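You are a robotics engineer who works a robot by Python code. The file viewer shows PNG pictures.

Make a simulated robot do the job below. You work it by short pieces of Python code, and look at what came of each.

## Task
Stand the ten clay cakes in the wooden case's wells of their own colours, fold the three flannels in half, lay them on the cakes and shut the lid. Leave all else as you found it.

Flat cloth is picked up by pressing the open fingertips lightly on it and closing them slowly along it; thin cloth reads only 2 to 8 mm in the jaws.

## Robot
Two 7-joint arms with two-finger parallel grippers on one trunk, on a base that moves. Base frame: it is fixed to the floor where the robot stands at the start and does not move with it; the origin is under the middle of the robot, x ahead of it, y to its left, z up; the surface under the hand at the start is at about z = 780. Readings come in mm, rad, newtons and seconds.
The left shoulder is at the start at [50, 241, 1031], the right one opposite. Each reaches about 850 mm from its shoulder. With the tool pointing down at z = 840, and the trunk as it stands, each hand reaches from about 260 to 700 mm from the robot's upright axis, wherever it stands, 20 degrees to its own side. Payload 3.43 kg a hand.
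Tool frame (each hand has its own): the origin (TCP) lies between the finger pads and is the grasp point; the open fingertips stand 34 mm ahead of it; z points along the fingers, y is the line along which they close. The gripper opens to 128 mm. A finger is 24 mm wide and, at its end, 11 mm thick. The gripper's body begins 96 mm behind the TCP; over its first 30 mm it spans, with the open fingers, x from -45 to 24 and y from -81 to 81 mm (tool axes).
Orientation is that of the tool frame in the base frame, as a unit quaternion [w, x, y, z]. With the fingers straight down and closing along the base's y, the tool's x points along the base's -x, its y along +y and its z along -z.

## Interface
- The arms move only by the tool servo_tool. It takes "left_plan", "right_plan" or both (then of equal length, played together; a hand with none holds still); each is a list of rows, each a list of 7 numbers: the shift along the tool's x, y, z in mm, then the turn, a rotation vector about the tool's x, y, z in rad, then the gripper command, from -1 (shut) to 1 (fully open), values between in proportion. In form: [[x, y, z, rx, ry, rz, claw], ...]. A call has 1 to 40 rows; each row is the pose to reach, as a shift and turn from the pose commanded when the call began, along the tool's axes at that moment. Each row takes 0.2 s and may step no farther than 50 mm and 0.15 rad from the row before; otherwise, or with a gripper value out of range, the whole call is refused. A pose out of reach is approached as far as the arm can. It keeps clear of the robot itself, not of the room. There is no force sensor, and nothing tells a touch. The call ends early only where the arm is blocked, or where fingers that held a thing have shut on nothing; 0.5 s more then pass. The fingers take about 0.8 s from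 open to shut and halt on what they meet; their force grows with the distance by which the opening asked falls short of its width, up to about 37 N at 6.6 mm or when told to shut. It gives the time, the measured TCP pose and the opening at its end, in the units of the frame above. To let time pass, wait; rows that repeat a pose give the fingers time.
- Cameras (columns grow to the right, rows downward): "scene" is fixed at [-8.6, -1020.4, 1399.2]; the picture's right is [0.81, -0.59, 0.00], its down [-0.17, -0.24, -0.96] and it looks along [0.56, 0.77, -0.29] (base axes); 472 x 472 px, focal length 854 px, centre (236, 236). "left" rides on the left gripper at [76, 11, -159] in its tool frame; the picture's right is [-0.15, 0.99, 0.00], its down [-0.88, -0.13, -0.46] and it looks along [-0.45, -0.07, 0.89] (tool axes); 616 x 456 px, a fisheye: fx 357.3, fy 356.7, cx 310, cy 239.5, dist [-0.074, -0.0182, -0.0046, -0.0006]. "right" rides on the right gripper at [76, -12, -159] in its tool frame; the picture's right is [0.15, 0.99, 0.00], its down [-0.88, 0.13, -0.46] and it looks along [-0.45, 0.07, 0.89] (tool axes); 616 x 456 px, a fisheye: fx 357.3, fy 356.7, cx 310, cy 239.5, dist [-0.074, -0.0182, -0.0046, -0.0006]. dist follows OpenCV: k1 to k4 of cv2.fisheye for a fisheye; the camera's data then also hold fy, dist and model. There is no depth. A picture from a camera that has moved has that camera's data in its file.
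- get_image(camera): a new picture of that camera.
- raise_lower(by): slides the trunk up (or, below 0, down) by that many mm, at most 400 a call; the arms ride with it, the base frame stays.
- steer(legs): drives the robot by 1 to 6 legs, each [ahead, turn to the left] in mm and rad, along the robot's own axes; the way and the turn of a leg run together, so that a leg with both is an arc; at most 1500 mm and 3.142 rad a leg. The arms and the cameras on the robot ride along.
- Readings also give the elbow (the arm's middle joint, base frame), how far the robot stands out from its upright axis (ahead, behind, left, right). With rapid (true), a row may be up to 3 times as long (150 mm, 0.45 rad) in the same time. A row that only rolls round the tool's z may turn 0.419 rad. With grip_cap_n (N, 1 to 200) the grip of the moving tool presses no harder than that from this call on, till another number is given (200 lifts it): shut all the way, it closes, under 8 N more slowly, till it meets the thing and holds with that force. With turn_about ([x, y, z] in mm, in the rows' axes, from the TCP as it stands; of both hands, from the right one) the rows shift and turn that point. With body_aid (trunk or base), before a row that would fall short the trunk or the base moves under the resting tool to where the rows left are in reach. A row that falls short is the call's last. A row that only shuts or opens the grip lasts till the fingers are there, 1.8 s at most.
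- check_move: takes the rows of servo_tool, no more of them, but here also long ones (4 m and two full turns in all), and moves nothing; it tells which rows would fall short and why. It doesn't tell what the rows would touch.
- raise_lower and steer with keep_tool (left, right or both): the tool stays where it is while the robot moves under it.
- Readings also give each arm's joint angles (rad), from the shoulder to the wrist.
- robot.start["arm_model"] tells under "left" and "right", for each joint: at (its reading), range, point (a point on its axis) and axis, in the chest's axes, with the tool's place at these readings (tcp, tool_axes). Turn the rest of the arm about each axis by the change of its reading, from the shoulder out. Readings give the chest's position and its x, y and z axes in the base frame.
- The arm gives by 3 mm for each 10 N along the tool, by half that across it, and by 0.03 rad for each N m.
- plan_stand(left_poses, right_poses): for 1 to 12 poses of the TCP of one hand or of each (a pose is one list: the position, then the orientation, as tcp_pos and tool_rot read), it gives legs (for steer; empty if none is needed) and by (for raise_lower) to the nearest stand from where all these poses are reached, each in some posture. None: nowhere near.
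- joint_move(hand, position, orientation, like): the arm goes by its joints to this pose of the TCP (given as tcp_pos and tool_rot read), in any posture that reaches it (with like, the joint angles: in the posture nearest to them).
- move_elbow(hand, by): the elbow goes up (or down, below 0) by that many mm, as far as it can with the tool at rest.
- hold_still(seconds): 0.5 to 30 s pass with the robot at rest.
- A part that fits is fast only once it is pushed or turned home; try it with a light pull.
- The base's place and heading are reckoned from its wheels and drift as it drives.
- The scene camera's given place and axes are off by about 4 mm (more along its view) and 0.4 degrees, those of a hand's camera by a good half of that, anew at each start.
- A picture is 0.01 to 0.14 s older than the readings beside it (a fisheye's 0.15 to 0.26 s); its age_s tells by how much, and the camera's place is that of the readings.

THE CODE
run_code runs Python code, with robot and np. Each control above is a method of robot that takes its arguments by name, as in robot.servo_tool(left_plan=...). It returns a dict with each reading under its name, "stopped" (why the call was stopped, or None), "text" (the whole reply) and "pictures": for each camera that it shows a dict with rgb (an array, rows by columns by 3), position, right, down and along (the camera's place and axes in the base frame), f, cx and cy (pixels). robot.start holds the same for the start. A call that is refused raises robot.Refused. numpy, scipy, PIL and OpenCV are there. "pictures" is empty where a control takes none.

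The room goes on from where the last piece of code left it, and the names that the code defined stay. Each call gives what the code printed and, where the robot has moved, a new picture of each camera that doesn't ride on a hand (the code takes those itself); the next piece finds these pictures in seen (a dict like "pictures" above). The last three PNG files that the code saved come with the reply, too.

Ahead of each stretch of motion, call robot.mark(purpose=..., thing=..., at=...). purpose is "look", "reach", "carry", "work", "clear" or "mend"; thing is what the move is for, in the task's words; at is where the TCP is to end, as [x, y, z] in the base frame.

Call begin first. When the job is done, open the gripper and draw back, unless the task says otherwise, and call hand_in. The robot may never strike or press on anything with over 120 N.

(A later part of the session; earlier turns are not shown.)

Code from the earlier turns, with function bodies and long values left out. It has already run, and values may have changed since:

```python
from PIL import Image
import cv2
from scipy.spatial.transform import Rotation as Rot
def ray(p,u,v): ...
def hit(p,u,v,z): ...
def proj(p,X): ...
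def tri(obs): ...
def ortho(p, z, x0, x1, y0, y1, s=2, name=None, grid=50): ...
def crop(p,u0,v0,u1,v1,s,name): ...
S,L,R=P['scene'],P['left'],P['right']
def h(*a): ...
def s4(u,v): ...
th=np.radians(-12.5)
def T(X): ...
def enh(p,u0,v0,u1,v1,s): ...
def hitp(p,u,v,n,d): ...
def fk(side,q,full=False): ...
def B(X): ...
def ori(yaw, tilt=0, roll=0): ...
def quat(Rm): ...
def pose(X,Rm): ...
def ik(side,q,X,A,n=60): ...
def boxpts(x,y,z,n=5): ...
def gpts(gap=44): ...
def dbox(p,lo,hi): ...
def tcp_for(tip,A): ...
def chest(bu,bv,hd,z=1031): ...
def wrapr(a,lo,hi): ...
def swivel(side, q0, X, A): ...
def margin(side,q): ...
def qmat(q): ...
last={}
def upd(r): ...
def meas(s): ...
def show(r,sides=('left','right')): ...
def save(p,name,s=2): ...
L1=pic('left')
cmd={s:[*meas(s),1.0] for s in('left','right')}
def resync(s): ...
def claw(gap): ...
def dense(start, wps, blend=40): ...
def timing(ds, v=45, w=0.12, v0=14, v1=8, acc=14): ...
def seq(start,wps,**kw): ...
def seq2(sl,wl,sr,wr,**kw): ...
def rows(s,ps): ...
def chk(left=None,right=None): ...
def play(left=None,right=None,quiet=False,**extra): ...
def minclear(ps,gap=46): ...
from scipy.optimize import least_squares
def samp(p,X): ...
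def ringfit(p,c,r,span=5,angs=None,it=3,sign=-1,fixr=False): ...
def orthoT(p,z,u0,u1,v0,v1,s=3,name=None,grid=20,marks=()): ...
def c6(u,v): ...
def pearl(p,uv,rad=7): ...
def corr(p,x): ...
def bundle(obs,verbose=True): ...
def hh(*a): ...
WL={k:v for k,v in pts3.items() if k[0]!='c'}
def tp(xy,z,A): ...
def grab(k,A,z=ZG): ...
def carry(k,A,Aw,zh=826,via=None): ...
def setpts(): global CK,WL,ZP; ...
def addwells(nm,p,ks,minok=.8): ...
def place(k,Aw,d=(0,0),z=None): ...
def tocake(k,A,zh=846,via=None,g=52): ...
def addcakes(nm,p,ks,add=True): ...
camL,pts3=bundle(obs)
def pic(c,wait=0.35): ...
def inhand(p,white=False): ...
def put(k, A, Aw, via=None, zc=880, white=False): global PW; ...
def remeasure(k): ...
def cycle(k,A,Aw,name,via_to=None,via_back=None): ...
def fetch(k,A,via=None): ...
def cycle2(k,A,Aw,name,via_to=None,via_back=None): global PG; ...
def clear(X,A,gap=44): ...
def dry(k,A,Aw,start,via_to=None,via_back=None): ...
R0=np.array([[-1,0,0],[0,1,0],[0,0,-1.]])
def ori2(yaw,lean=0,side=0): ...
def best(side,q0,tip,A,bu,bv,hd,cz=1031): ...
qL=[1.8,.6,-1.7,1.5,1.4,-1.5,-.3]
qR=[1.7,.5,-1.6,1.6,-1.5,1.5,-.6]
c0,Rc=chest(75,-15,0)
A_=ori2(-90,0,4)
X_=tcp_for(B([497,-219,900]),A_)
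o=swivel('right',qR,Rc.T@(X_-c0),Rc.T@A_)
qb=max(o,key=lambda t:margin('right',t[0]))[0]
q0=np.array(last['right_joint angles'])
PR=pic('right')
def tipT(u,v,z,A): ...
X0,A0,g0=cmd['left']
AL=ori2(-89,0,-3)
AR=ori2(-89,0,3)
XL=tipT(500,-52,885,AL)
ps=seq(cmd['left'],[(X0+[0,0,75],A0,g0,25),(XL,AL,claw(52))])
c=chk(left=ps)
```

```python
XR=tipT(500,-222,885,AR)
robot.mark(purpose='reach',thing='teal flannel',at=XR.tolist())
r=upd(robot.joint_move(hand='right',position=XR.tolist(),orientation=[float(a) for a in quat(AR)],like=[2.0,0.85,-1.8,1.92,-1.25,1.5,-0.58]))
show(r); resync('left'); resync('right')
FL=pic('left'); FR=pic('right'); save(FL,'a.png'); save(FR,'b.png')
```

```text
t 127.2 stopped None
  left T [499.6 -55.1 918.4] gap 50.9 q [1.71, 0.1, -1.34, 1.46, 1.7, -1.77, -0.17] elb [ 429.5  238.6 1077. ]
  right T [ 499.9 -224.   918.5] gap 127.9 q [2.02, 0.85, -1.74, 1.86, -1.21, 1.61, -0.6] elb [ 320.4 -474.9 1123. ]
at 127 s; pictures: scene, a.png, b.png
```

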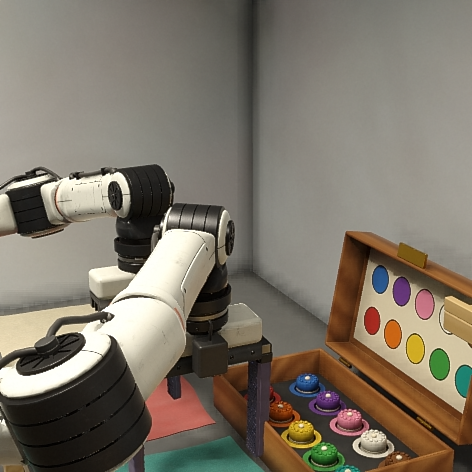

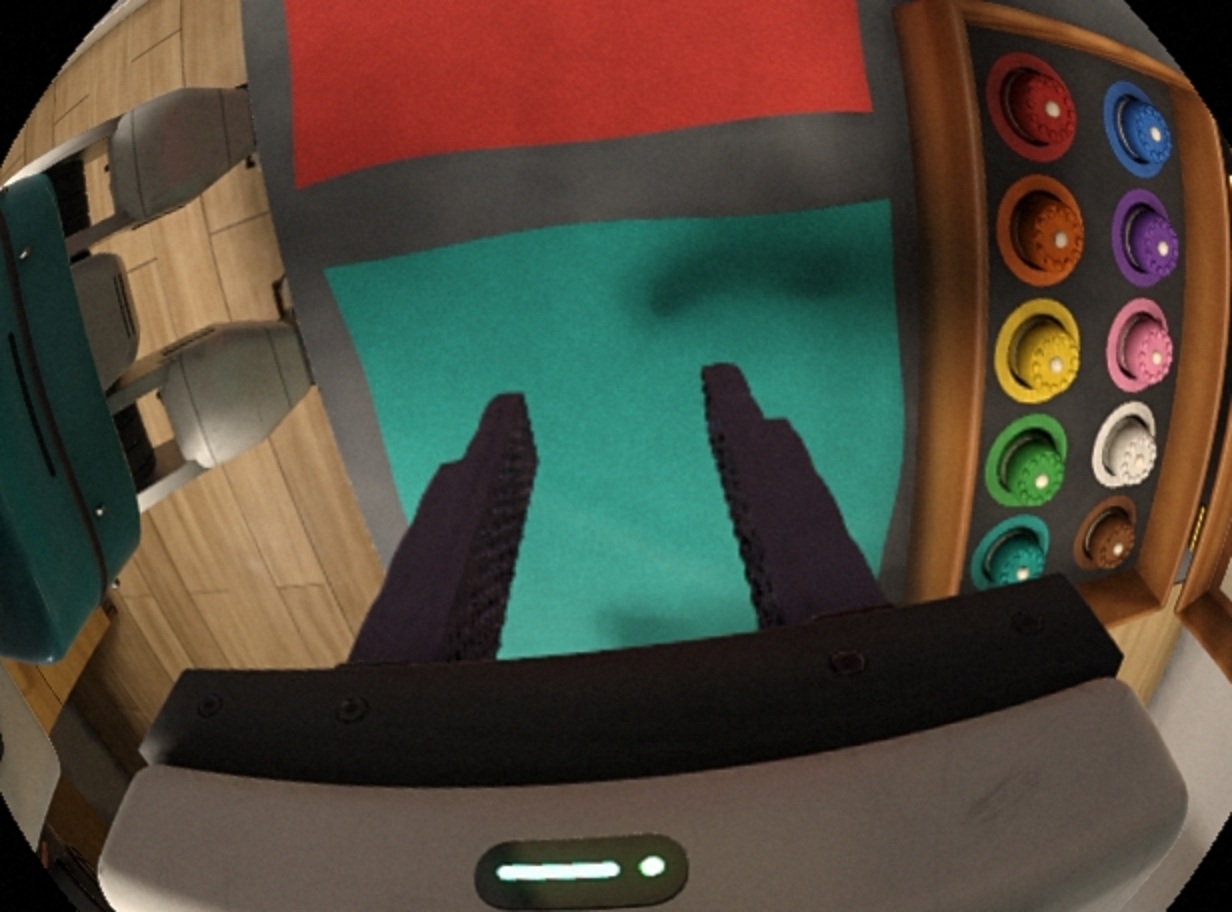

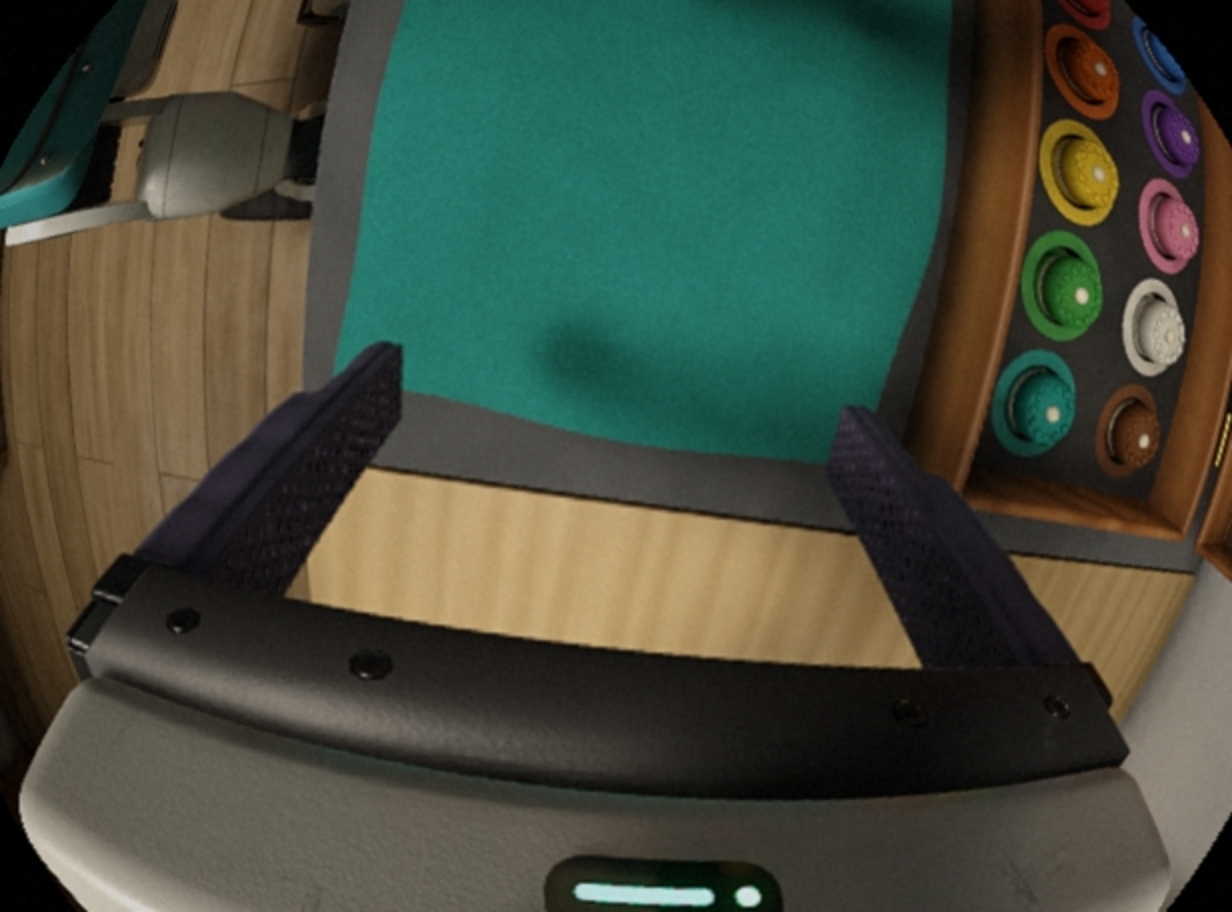

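```python
WL0={k:v.copy() for k,v in WL.items()}
def register(pc,ks,init=(0,0,0),minok=.5,verbose=True):
    c0=np.mean([WL0[k] for k in WL0],0); x=np.array(init,float)
    def tf(P,x): return (Rot.from_euler('z',np.radians(x[2])).as_matrix()@(P-c0).T).T+c0+B([x[0],x[1],0])
    for span in(7,3):
        a=[];b=[]
        for k in ks:
            c,r_,ok,pts=ringfit(pc,tf(WL0[k],x),27.3,span=span,fixr=True)
            if ok>minok: a.append(WL0[k]);b.append(c)
        a=np.array(a);b=np.array(b)
        s=least_squares(lambda x:(tf(a,x)-b)[:,:2].ravel(),x,loss='soft_l1'); x=s.x
    if verbose: print('case shift u,v,deg',np.round(x,2).tolist(),'n',len(a),'rms',round(np.sqrt(np.mean(s.fun**2)),2))
    return x
cFL=corr(FL,camL)
for k,uv in {'red':(1031,106),'yellow':(1038,350),'green':(1027,460)}.items(): print(k,T(hit(cFL,uv[0]/2,uv[1]/2,797.4))-T(WL0[k]))
for k,uv in {'teal':(1034,403),'yellow':(1079,173),'green':(1062,285)}.items(): print('R',k,T(hit(FR,uv[0]/2,uv[1]/2,797.4))-T(WL0[k]))
camR=np.zeros(6)
a=orthoT(cFL,781,330,660,-290,60,2.5,grid=25); b=orthoT(FR,781,330,660,-290,60,2.5,grid=25)
Image.fromarray(np.hstack([a,b])).save('a.png')
X,A=meas('right'); gp=last['right_finger_gap']/2
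im=cv2.resize(FR['rgb'][150:260,170:460],None,fx=5,fy=5,interpolation=cv2.INTER_CUBIC)
for uv in proj(FR,np.array([[sx*12,sy*(gp+t),zz] for sx in(1,-1) for sy in(1,-1) for t in(0,11) for zz in (34,20)])@A.T+X): cv2.circle(im,tuple(int(a) for a in (uv-[170,150]+.5)*5),2,(255,0,0),-1)
Image.fromarray((255*(im/255)**.6).astype(np.uint8)).save('b.png')
```

```text
red [-0.7 -4.9  0. ]
yellow [-0.7 -3.8  0. ]
green [-0.7 -4.   0. ]
R teal [ 1.6 -5.1  0. ]
R yellow [ 2.1 -4.5  0. ]
R green [ 1.6 -4.2  0. ]
at 127 s; pictures: a.png, b.png
```

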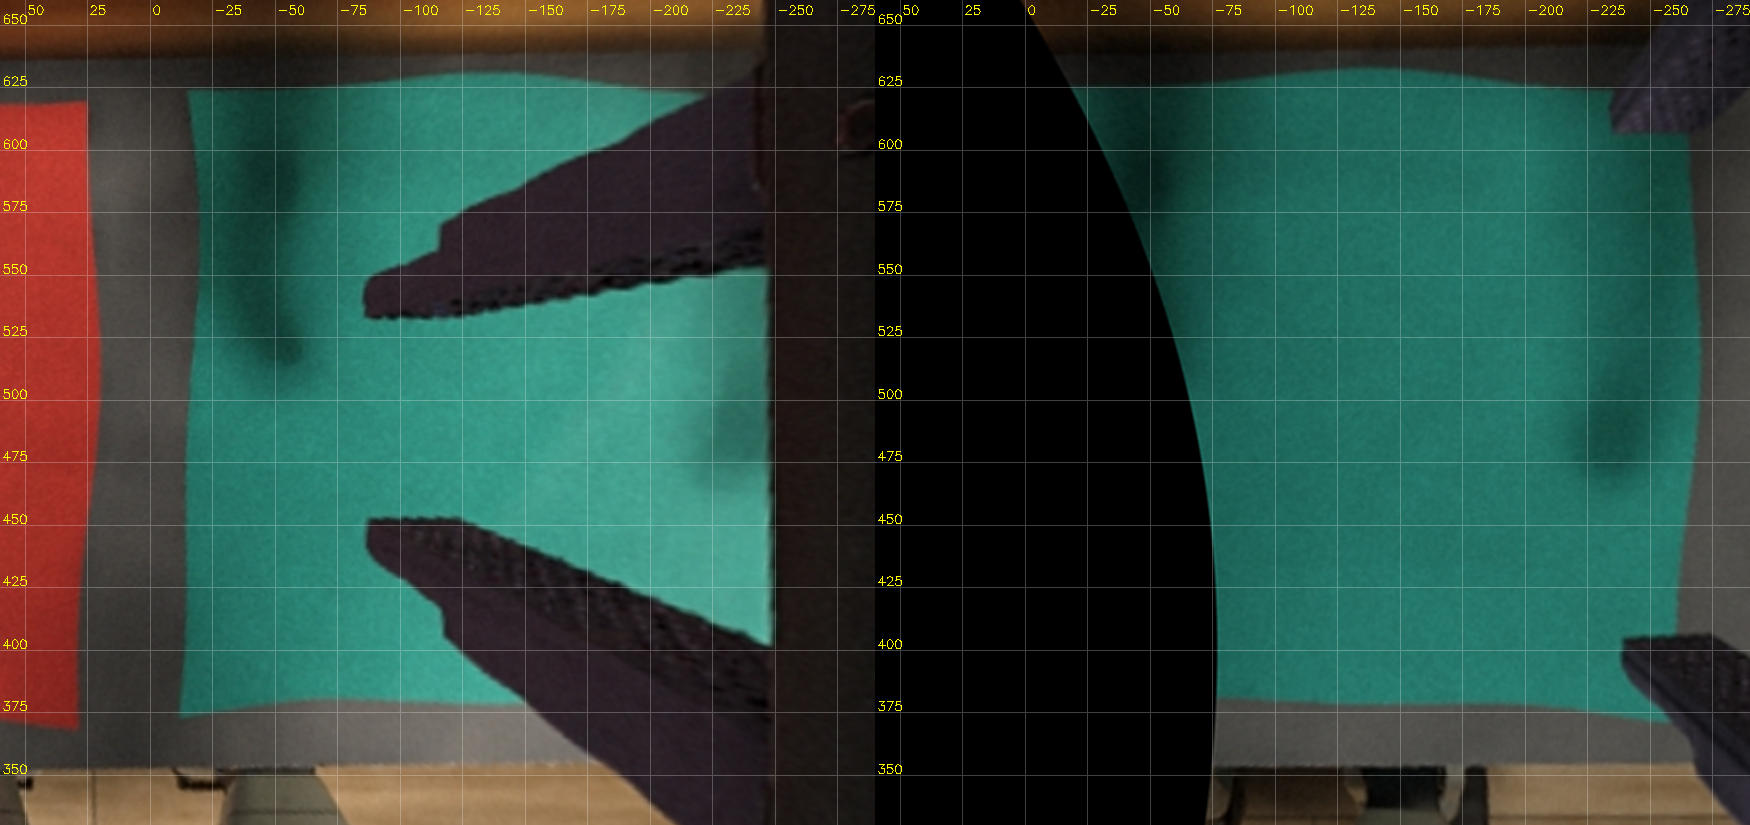

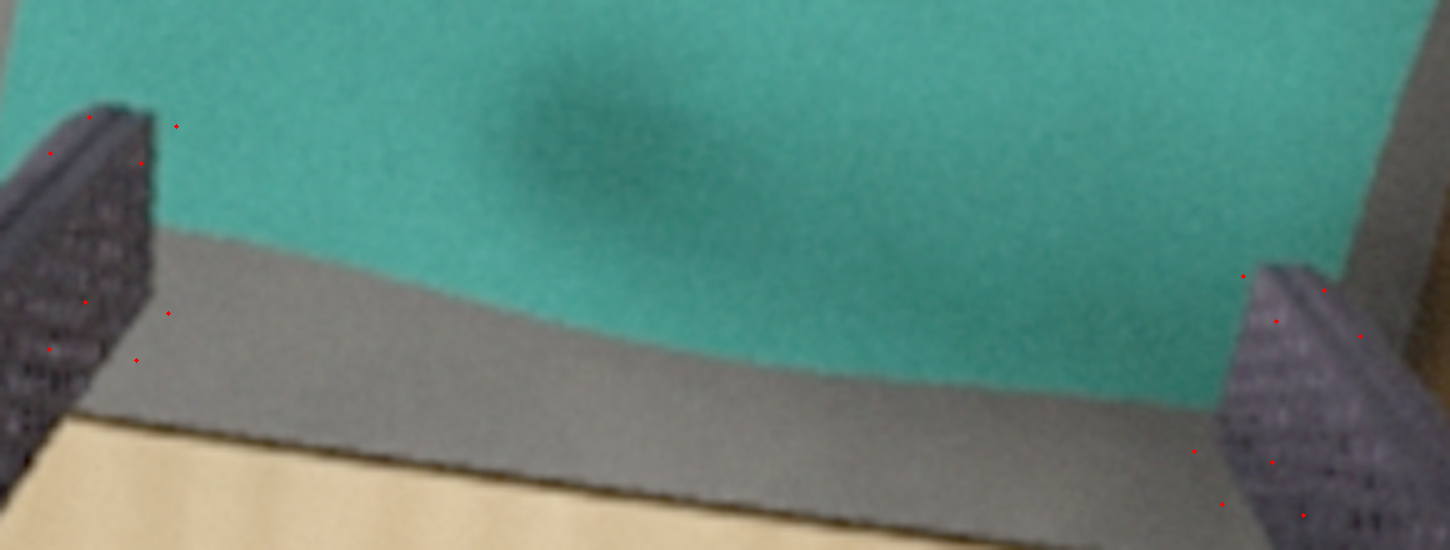

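```python
cmd['left'][2]=claw(52); cmd['right'][2]=1.0
def two(wl,wr,**kw): return seq2(cmd['left'],wl,cmd['right'],wr,**kw)
def errs():
    return {s:T(meas(s)[0]-cmd[s][0]) for s in('left','right')}
AL=ori2(-90,0,-2); AR=ori2(-90,0,2); G0=claw(56)
pL=(501,-56); pR=(499.5,-226)
a,b=two([(tipT(*pL,800,AL),AL,G0)],[(tipT(*pR,800,AR),AR,G0)],v=25,v1=12)
for z in(792,786,782,779.5):
    a.append((tipT(*pL,z,AL),AL,G0)); b.append((tipT(*pR,z,AR),AR,G0))
chk(a,b)
robot.mark(purpose='reach',thing='teal flannel',at=a[-1][0].tolist())
r=play(a,b,grip_cap_n=200)
FL=pic('left'); FR=pic('right'); save(FL,'a.png'); save(FR,'b.png')
```

```text
every row is in reach
left rows 9 err [-0.1 -0.2  2.1] rot err deg [ 0.1 -0.2 -0.1]
right rows 9 err [-0.1  0.7  2.3] rot err deg [0.3 0.  0.2]
t 129.1 stopped None
  left T [500.9 -55.  815.6] gap 54.7 q [1.53, 0.12, -1.46, 1.53, 1.54, -1.64, -0.16] elb [ 433.3  244.6 1021. ]
  right T [ 499.4 -226.5  815.8] gap 55.9 q [1.86, 0.87, -1.85, 1.94, -1.4, 1.42, -0.55] elb [ 328.7 -480.2 1085. ]
at 129 s; pictures: scene, a.png, b.png
```

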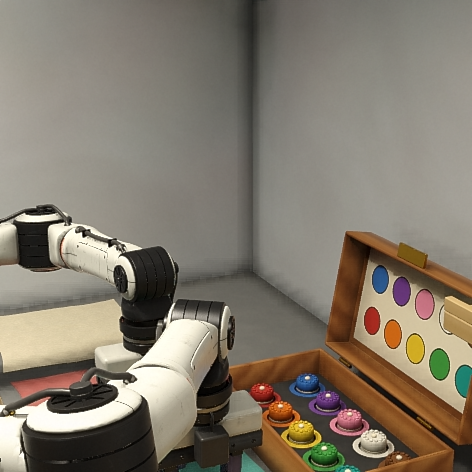

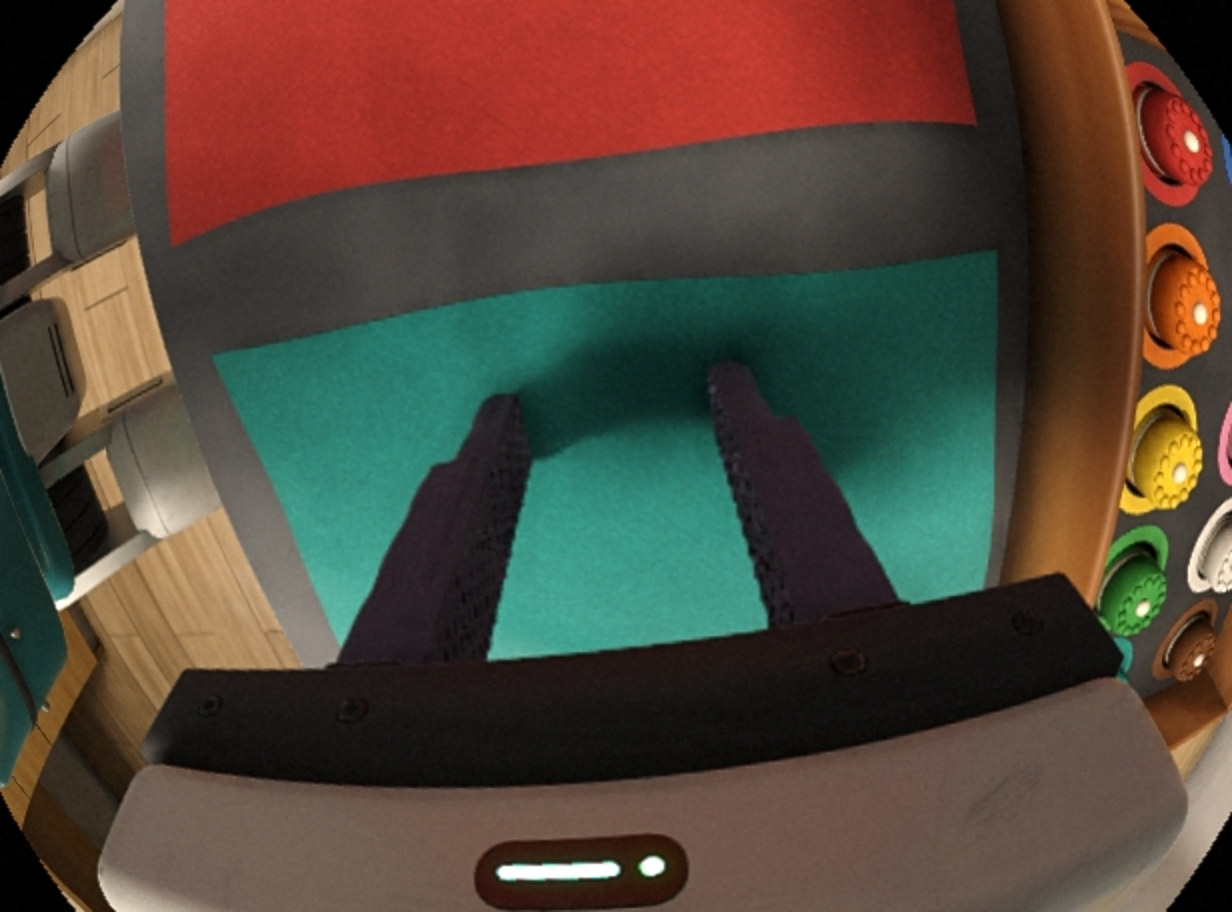

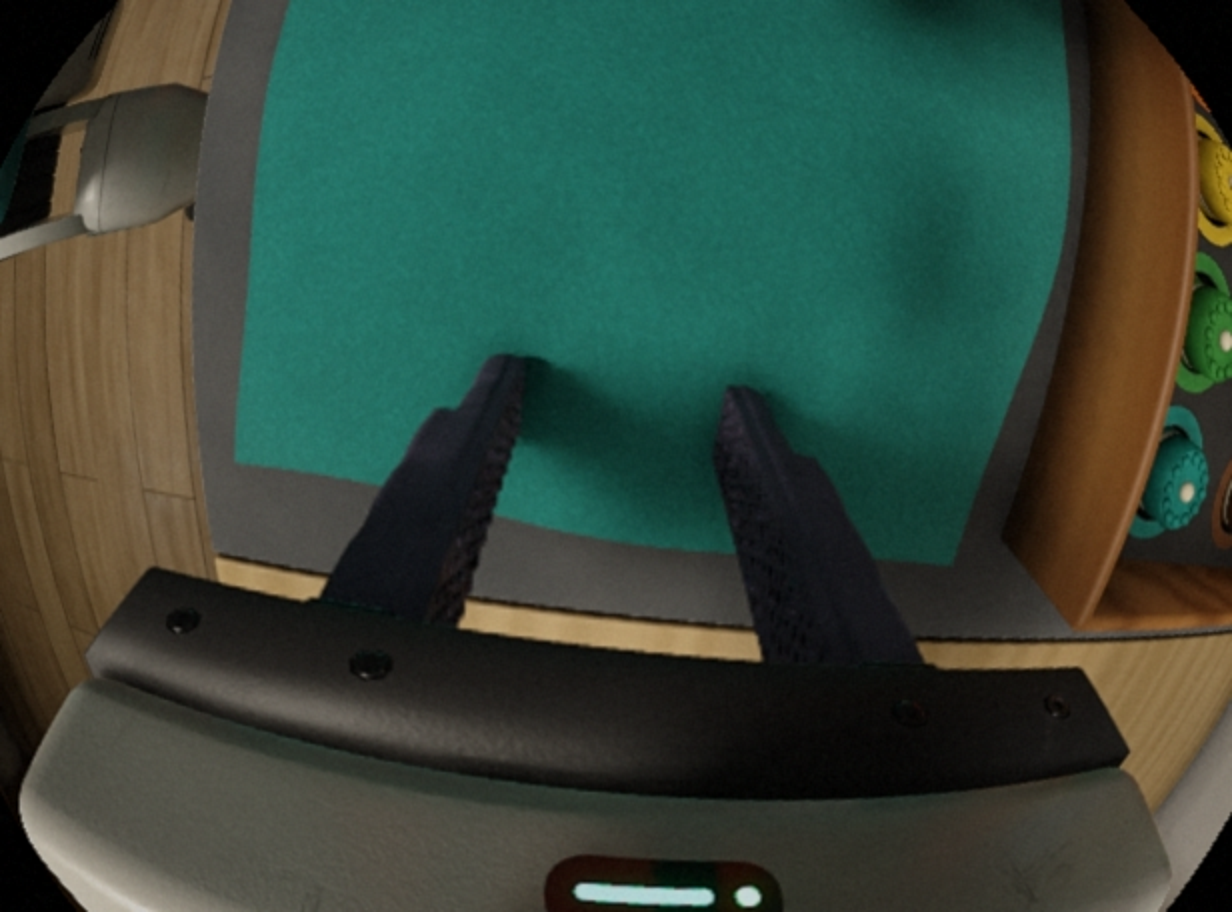

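```python
def hold(s,gs): return [(cmd[s][0],cmd[s][1],g) for g in gs]
gs=[claw(g) for g in(49,42,35,28,21,14,7,0)]
robot.mark(purpose='work',thing='teal flannel',at=cmd['left'][0].tolist())
r=play(hold('left',gs),hold('right',gs))
FL=pic('left'); FR=pic('right'); save(FL,'a.png'); save(FR,'b.png')
```

```text
left rows 8 err [ 0.2 -0.4  2.1] rot err deg [ 0.1 -0.3 -0.2]
right rows 8 err [-1.4  1.   2.2] rot err deg [-0.1  0.1  0. ]
t 133.7 stopped None
  left T [501.2 -55.2 815.6] gap 1.9 q [1.54, 0.12, -1.46, 1.53, 1.53, -1.64, -0.16] elb [ 432.6  243.4 1021. ]
  right T [ 498.1 -226.2  815.7] gap 1.9 q [1.86, 0.87, -1.85, 1.94, -1.4, 1.42, -0.54] elb [ 328.7 -480.2 1085. ]
at 134 s; pictures: scene, a.png, b.png
```

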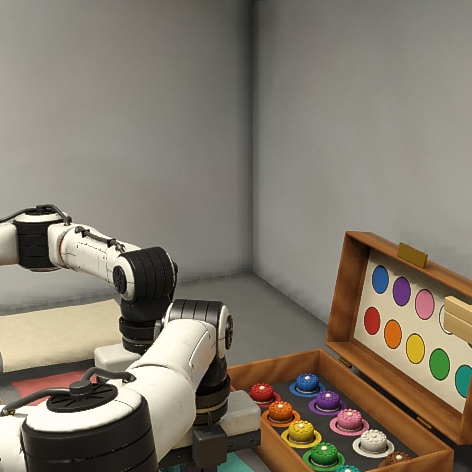

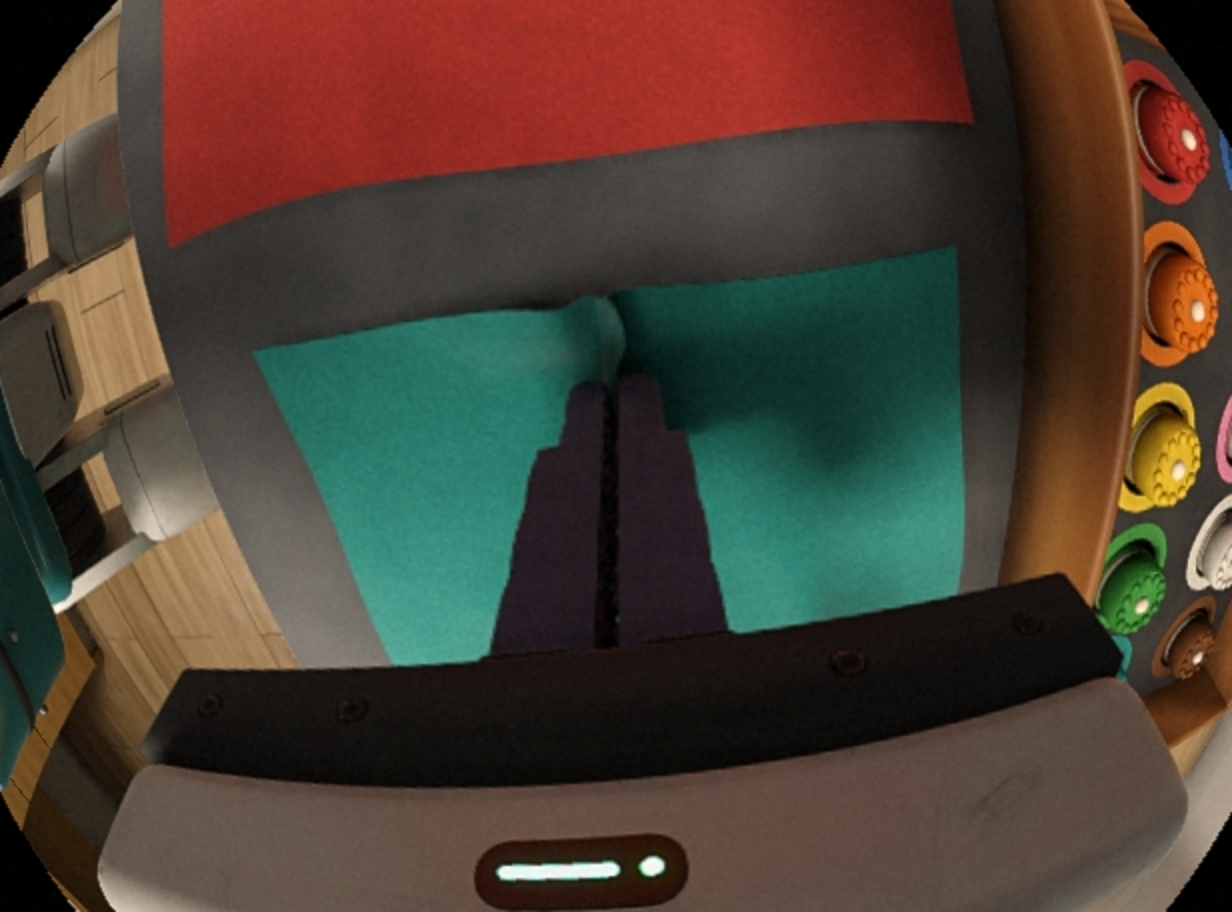

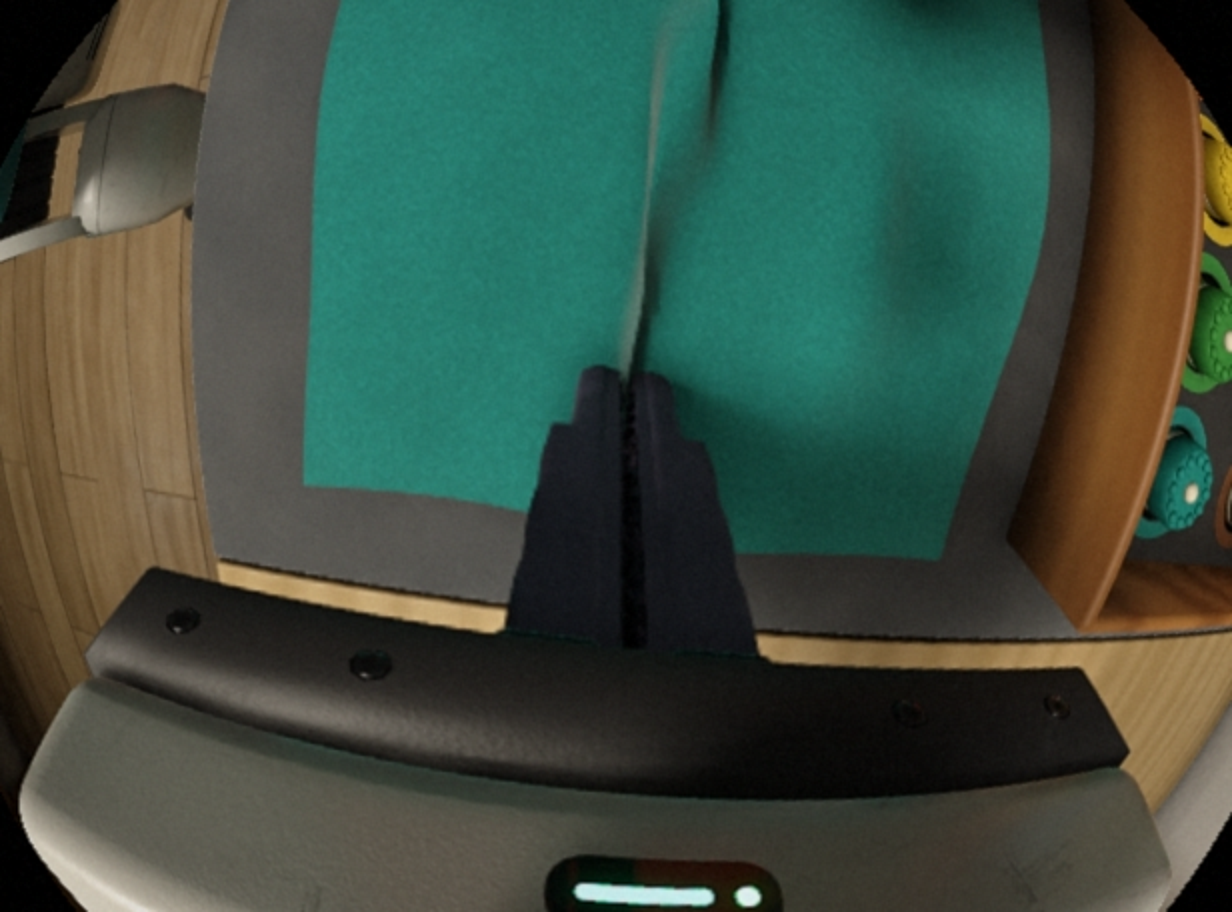

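```python
def both(z,u0,u1,v0,v1,name,s=2.5,pl=None,pr=None,grid=25):
    a=orthoT(corr(pl or FL,camL),z,u0,u1,v0,v1,s,grid=grid); b=orthoT(corr(pr or FR,camR),z,u0,u1,v0,v1,s,grid=grid)
    Image.fromarray(np.hstack([a,b])).save(name)
both(781,350,650,-290,20,'a.png')
```

```text
at 134 s; pictures: a.png
```

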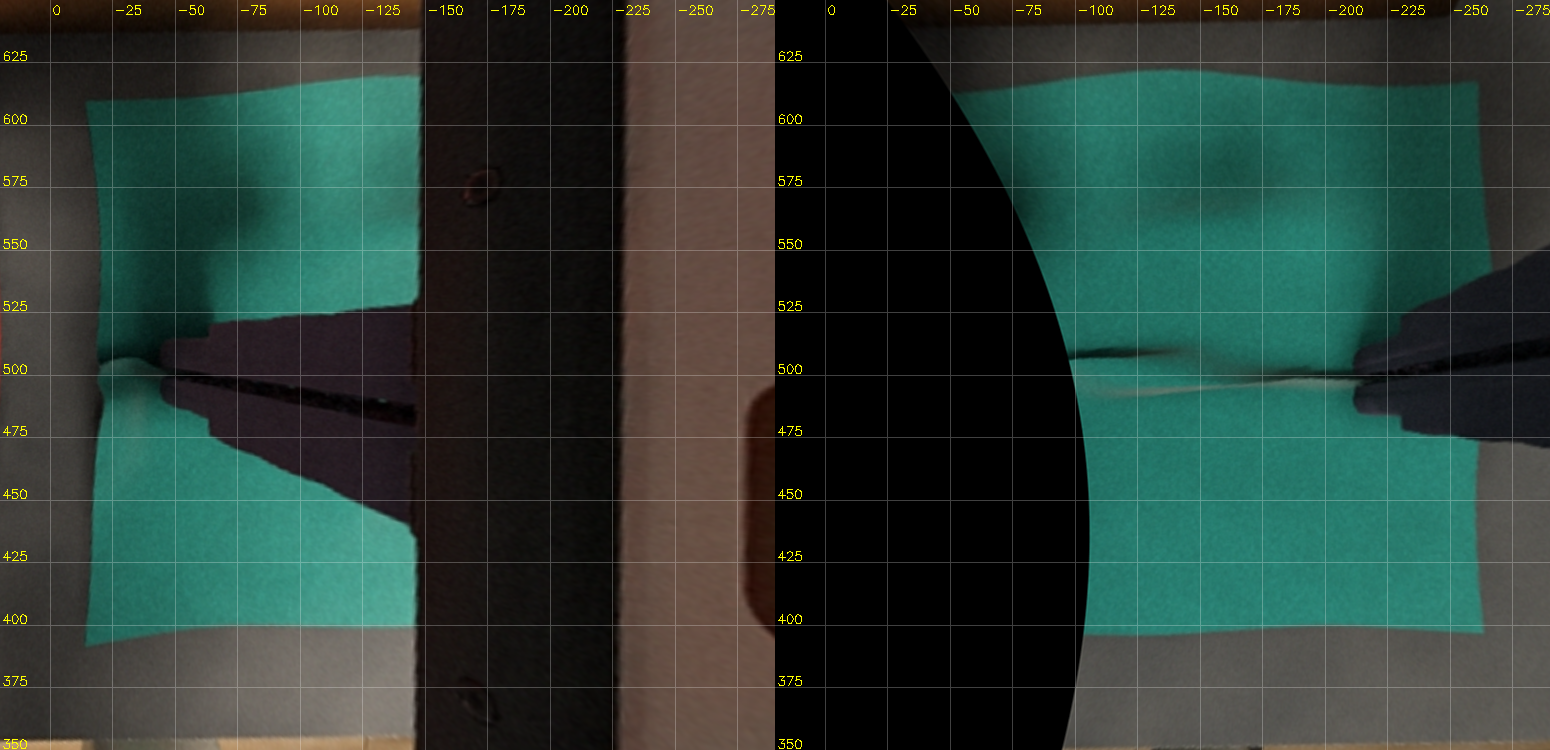

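```python
AL1=ori2(-90,8,-2); AR1=ori2(-90,8,2)
a,b=two([(tipT(505,-56,860,AL),AL,-1.,50),(tipT(590,-55,915,AL1),AL1,-1.)],[(tipT(504,-226,860,AR),AR,-1.,50),(tipT(590,-227,915,AR1),AR1,-1.)],v=22,v0=8,v1=5,acc=6)
chk(a,b)
robot.mark(purpose='work',thing='teal flannel',at=a[-1][0].tolist())
r=play(a,b)
FL=pic('left'); FR=pic('right'); save(FL,'a.png'); save(FR,'b.png')
```

```text
every row is in reach
left rows 12 err [ 0.  -0.3  0.4] rot err deg [-0.1 -0.2 -0.1]
right rows 12 err [0.3 0.3 0.1] rot err deg [0.  0.1 0.1]
t 136.7 stopped None
  left T [585.3 -54.1 949. ] gap 1.9 q [1.78, 0.02, -1.36, 1.17, 1.57, -1.76, -0.42] elb [ 425.7  214.3 1099. ]
  right T [ 585.6 -227.9  948.7] gap 1.9 q [2.02, 0.73, -1.73, 1.58, -1.31, 1.59, -0.73] elb [ 343.7 -446.2 1133. ]
at 138 s; pictures: scene, a.png, b.png
```

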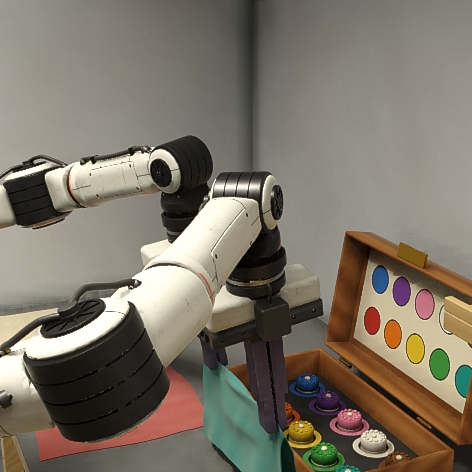

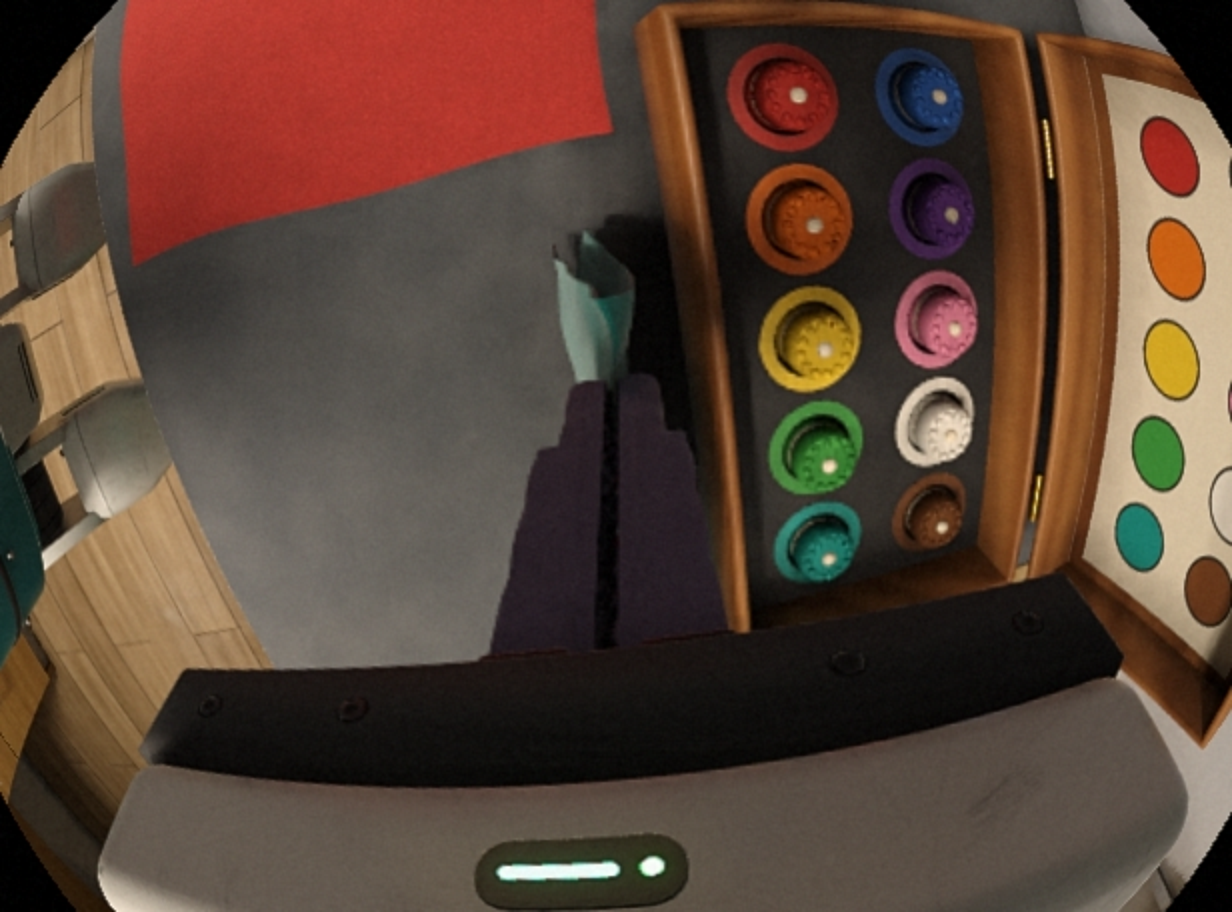

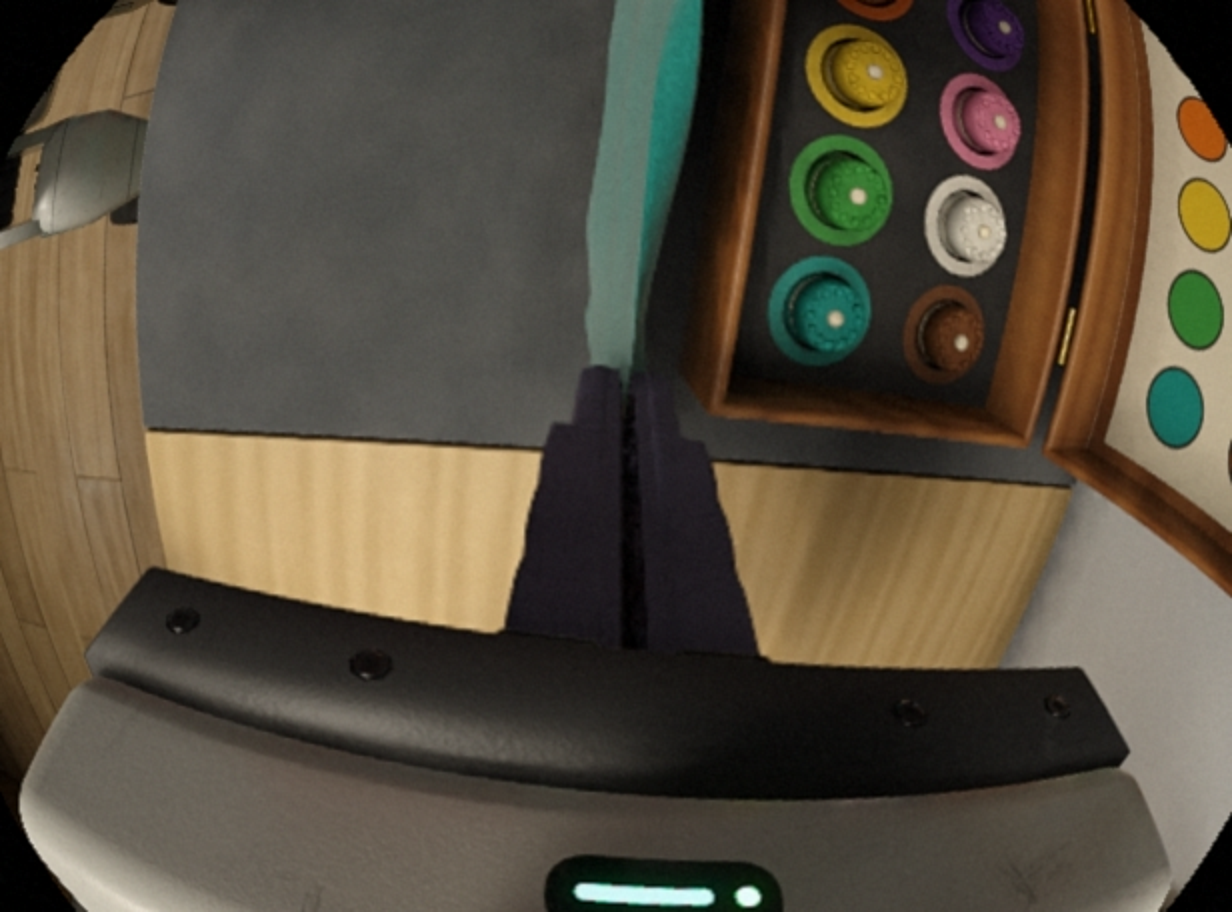

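```python
def lay(pts,vL,vR,sd=(-2,2),yw=(-90,-90),**kw):
    wl=[];wr=[]
    for u,z,ln in pts:
        A1=ori2(yw[0],ln,sd[0]);A2=ori2(yw[1],ln,sd[1]); u1,u2=(u,u) if np.isscalar(u) else u
        wl.append((tipT(u1,vL,z,A1),A1,-1.,20)); wr.append((tipT(u2,vR,z,A2),A2,-1.,20))
    k=dict(v=18,v0=10,v1=5,acc=6); k.update(kw)
    return two(wl,wr,**k)
a,b=lay([(570,893,10),(480,802,20),(462,793,20)],-55,-227)
c=chk(a,b)
if 'every row' in c['text']:
    robot.mark(purpose='work',thing='teal flannel',at=a[-1][0].tolist())
    r=play(a,b)
    FL=pic('left'); FR=pic('right'); save(FL,'a.png'); save(FR,'b.png'); both(783,400,650,-290,20,'c.png')
```

```text
every row is in reach
left rows 13 err [ 0.4 -0.3 -0.4] rot err deg [-0.2 -0.1 -0.1]
right rows 13 err [0.  0.8 0.4] rot err deg [0.1 0.1 0.1]
t 140.7 stopped None
  left T [450.8 -54.1 824.5] gap 1.9 q [1.61, 0.13, -1.55, 1.98, 1.26, -1.64, 0.26] elb [ 432.5  248.5 1043. ]
  right T [ 450.4 -227.4  825.3] gap 1.9 q [1.92, 1.08, -1.87, 2.43, -1.8, 1.34, -0.2] elb [ 277.2 -520.3 1079. ]
at 141 s; pictures: scene, a.png, b.png, c.png
```

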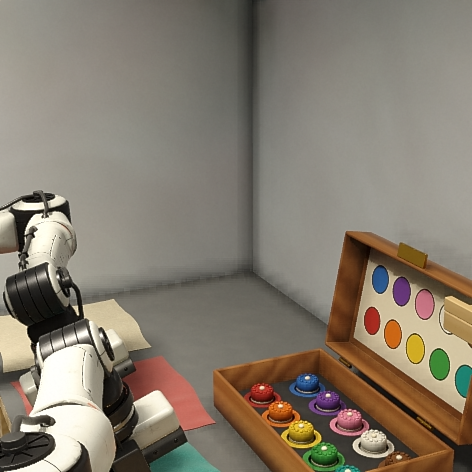

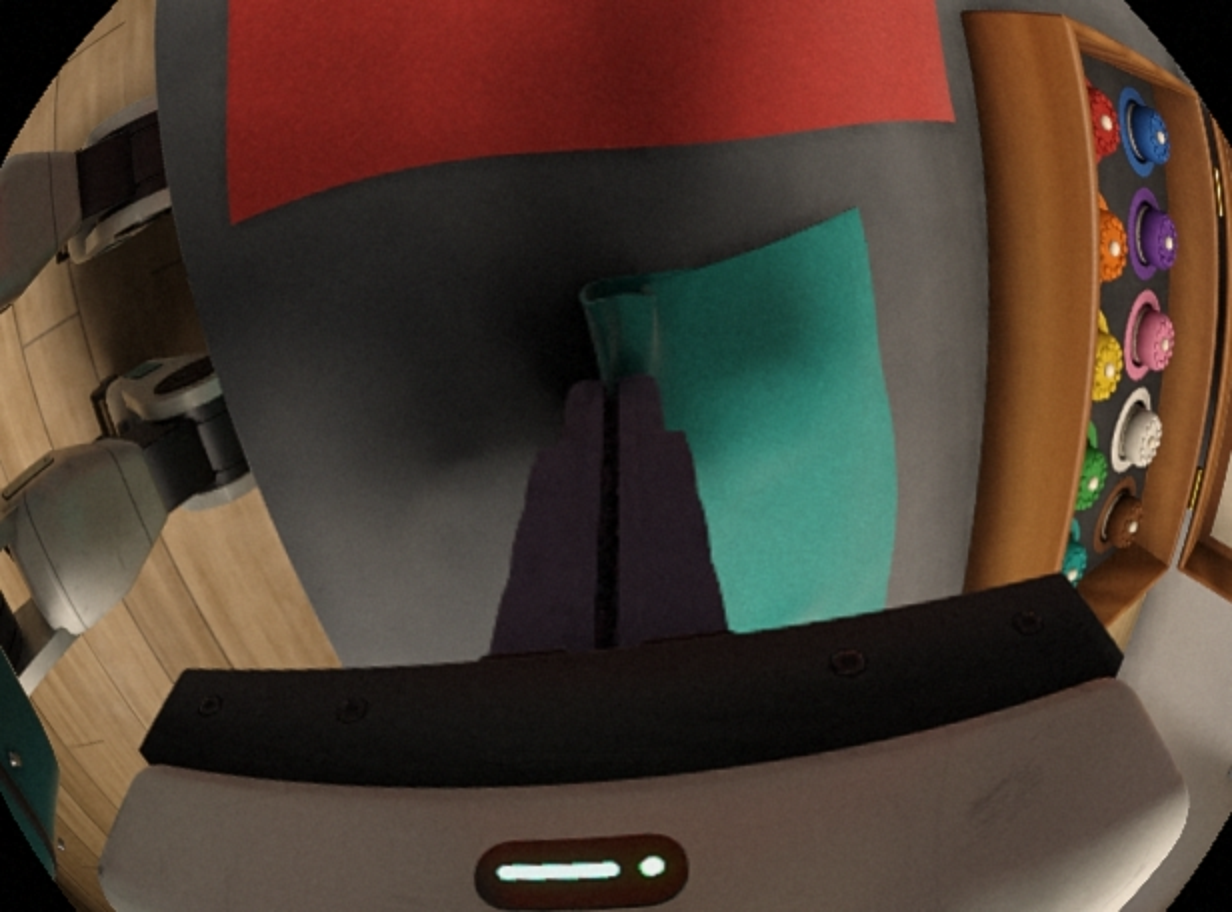

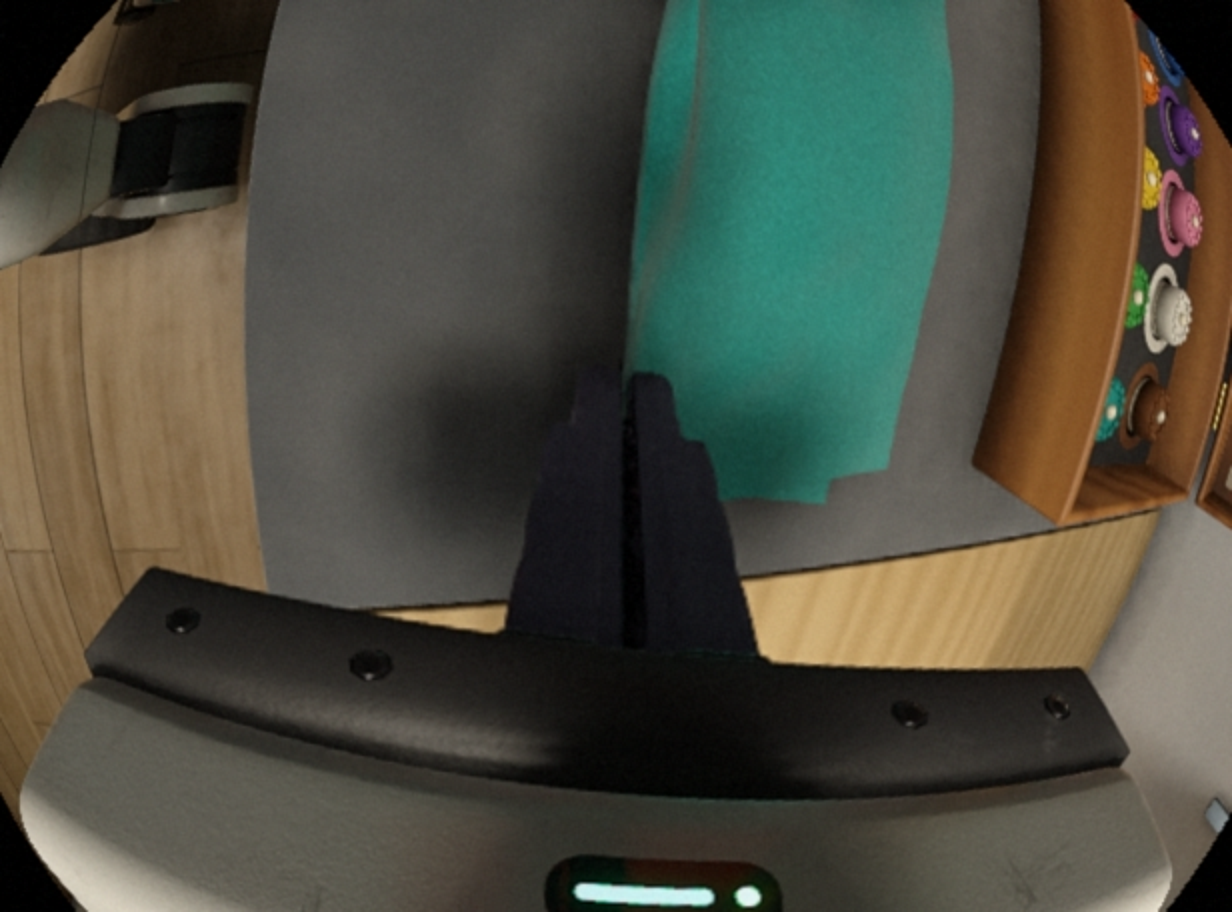

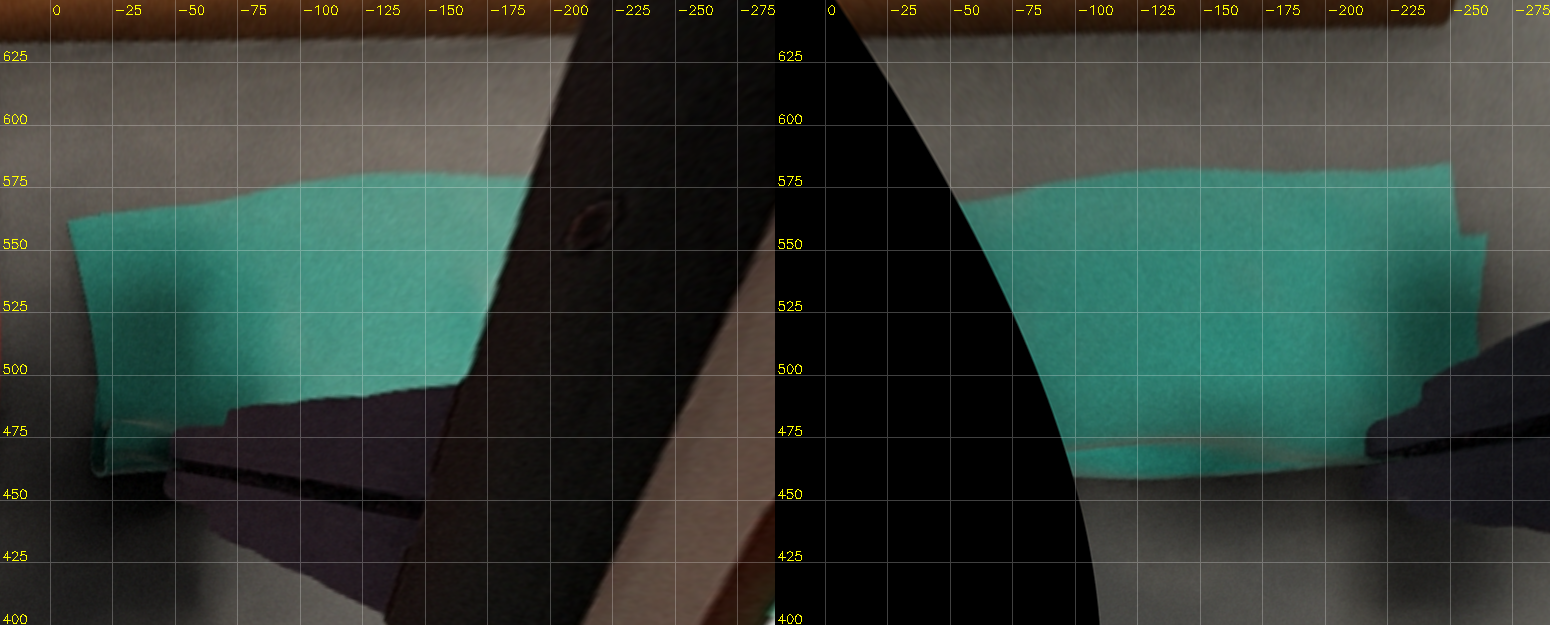

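```python
def letgo(g=26):
    gs=[claw(g)]
    return play(hold('left',gs),hold('right',gs),quiet=True)
robot.mark(purpose='clear',thing='teal flannel',at=tipT(490,-40,880,AL).tolist())
letgo()
Xl,Al,_=cmd['left'];Xr,Ar,_=cmd['right']
a,b=two([(Xl+B([-8,0,35]),Al,claw(30),20),(tipT(490,-36,880,AL),AL,claw(56))],[(Xr+B([-8,0,35]),Ar,claw(30),20),(tipT(490,-208,880,AR),AR,claw(56))],v=30)
r=play(a,b)
FL=pic('left'); FR=pic('right'); save(FL,'a.png'); save(FR,'b.png'); both(784,400,650,-290,20,'c.png')
```

```text
left rows 6 err [-0.1 -0.3  0.2] rot err deg [-0.1 -0.  -0.3]
right rows 6 err [-0.2  0.4  0.6] rot err deg [ 0.  -0.   0.2]
t 143.9 stopped None
  left T [489.9 -35.1 914.2] gap 57.1 q [1.71, 0.17, -1.36, 1.56, 1.72, -1.76, -0.14] elb [ 427.9  259.8 1079. ]
  right T [ 489.8 -208.7  914.6] gap 56.6 q [2.02, 0.82, -1.74, 1.9, -1.21, 1.6, -0.52] elb [ 326.1 -468.5 1126. ]
at 144 s; pictures: scene, a.png, b.png, c.png
```

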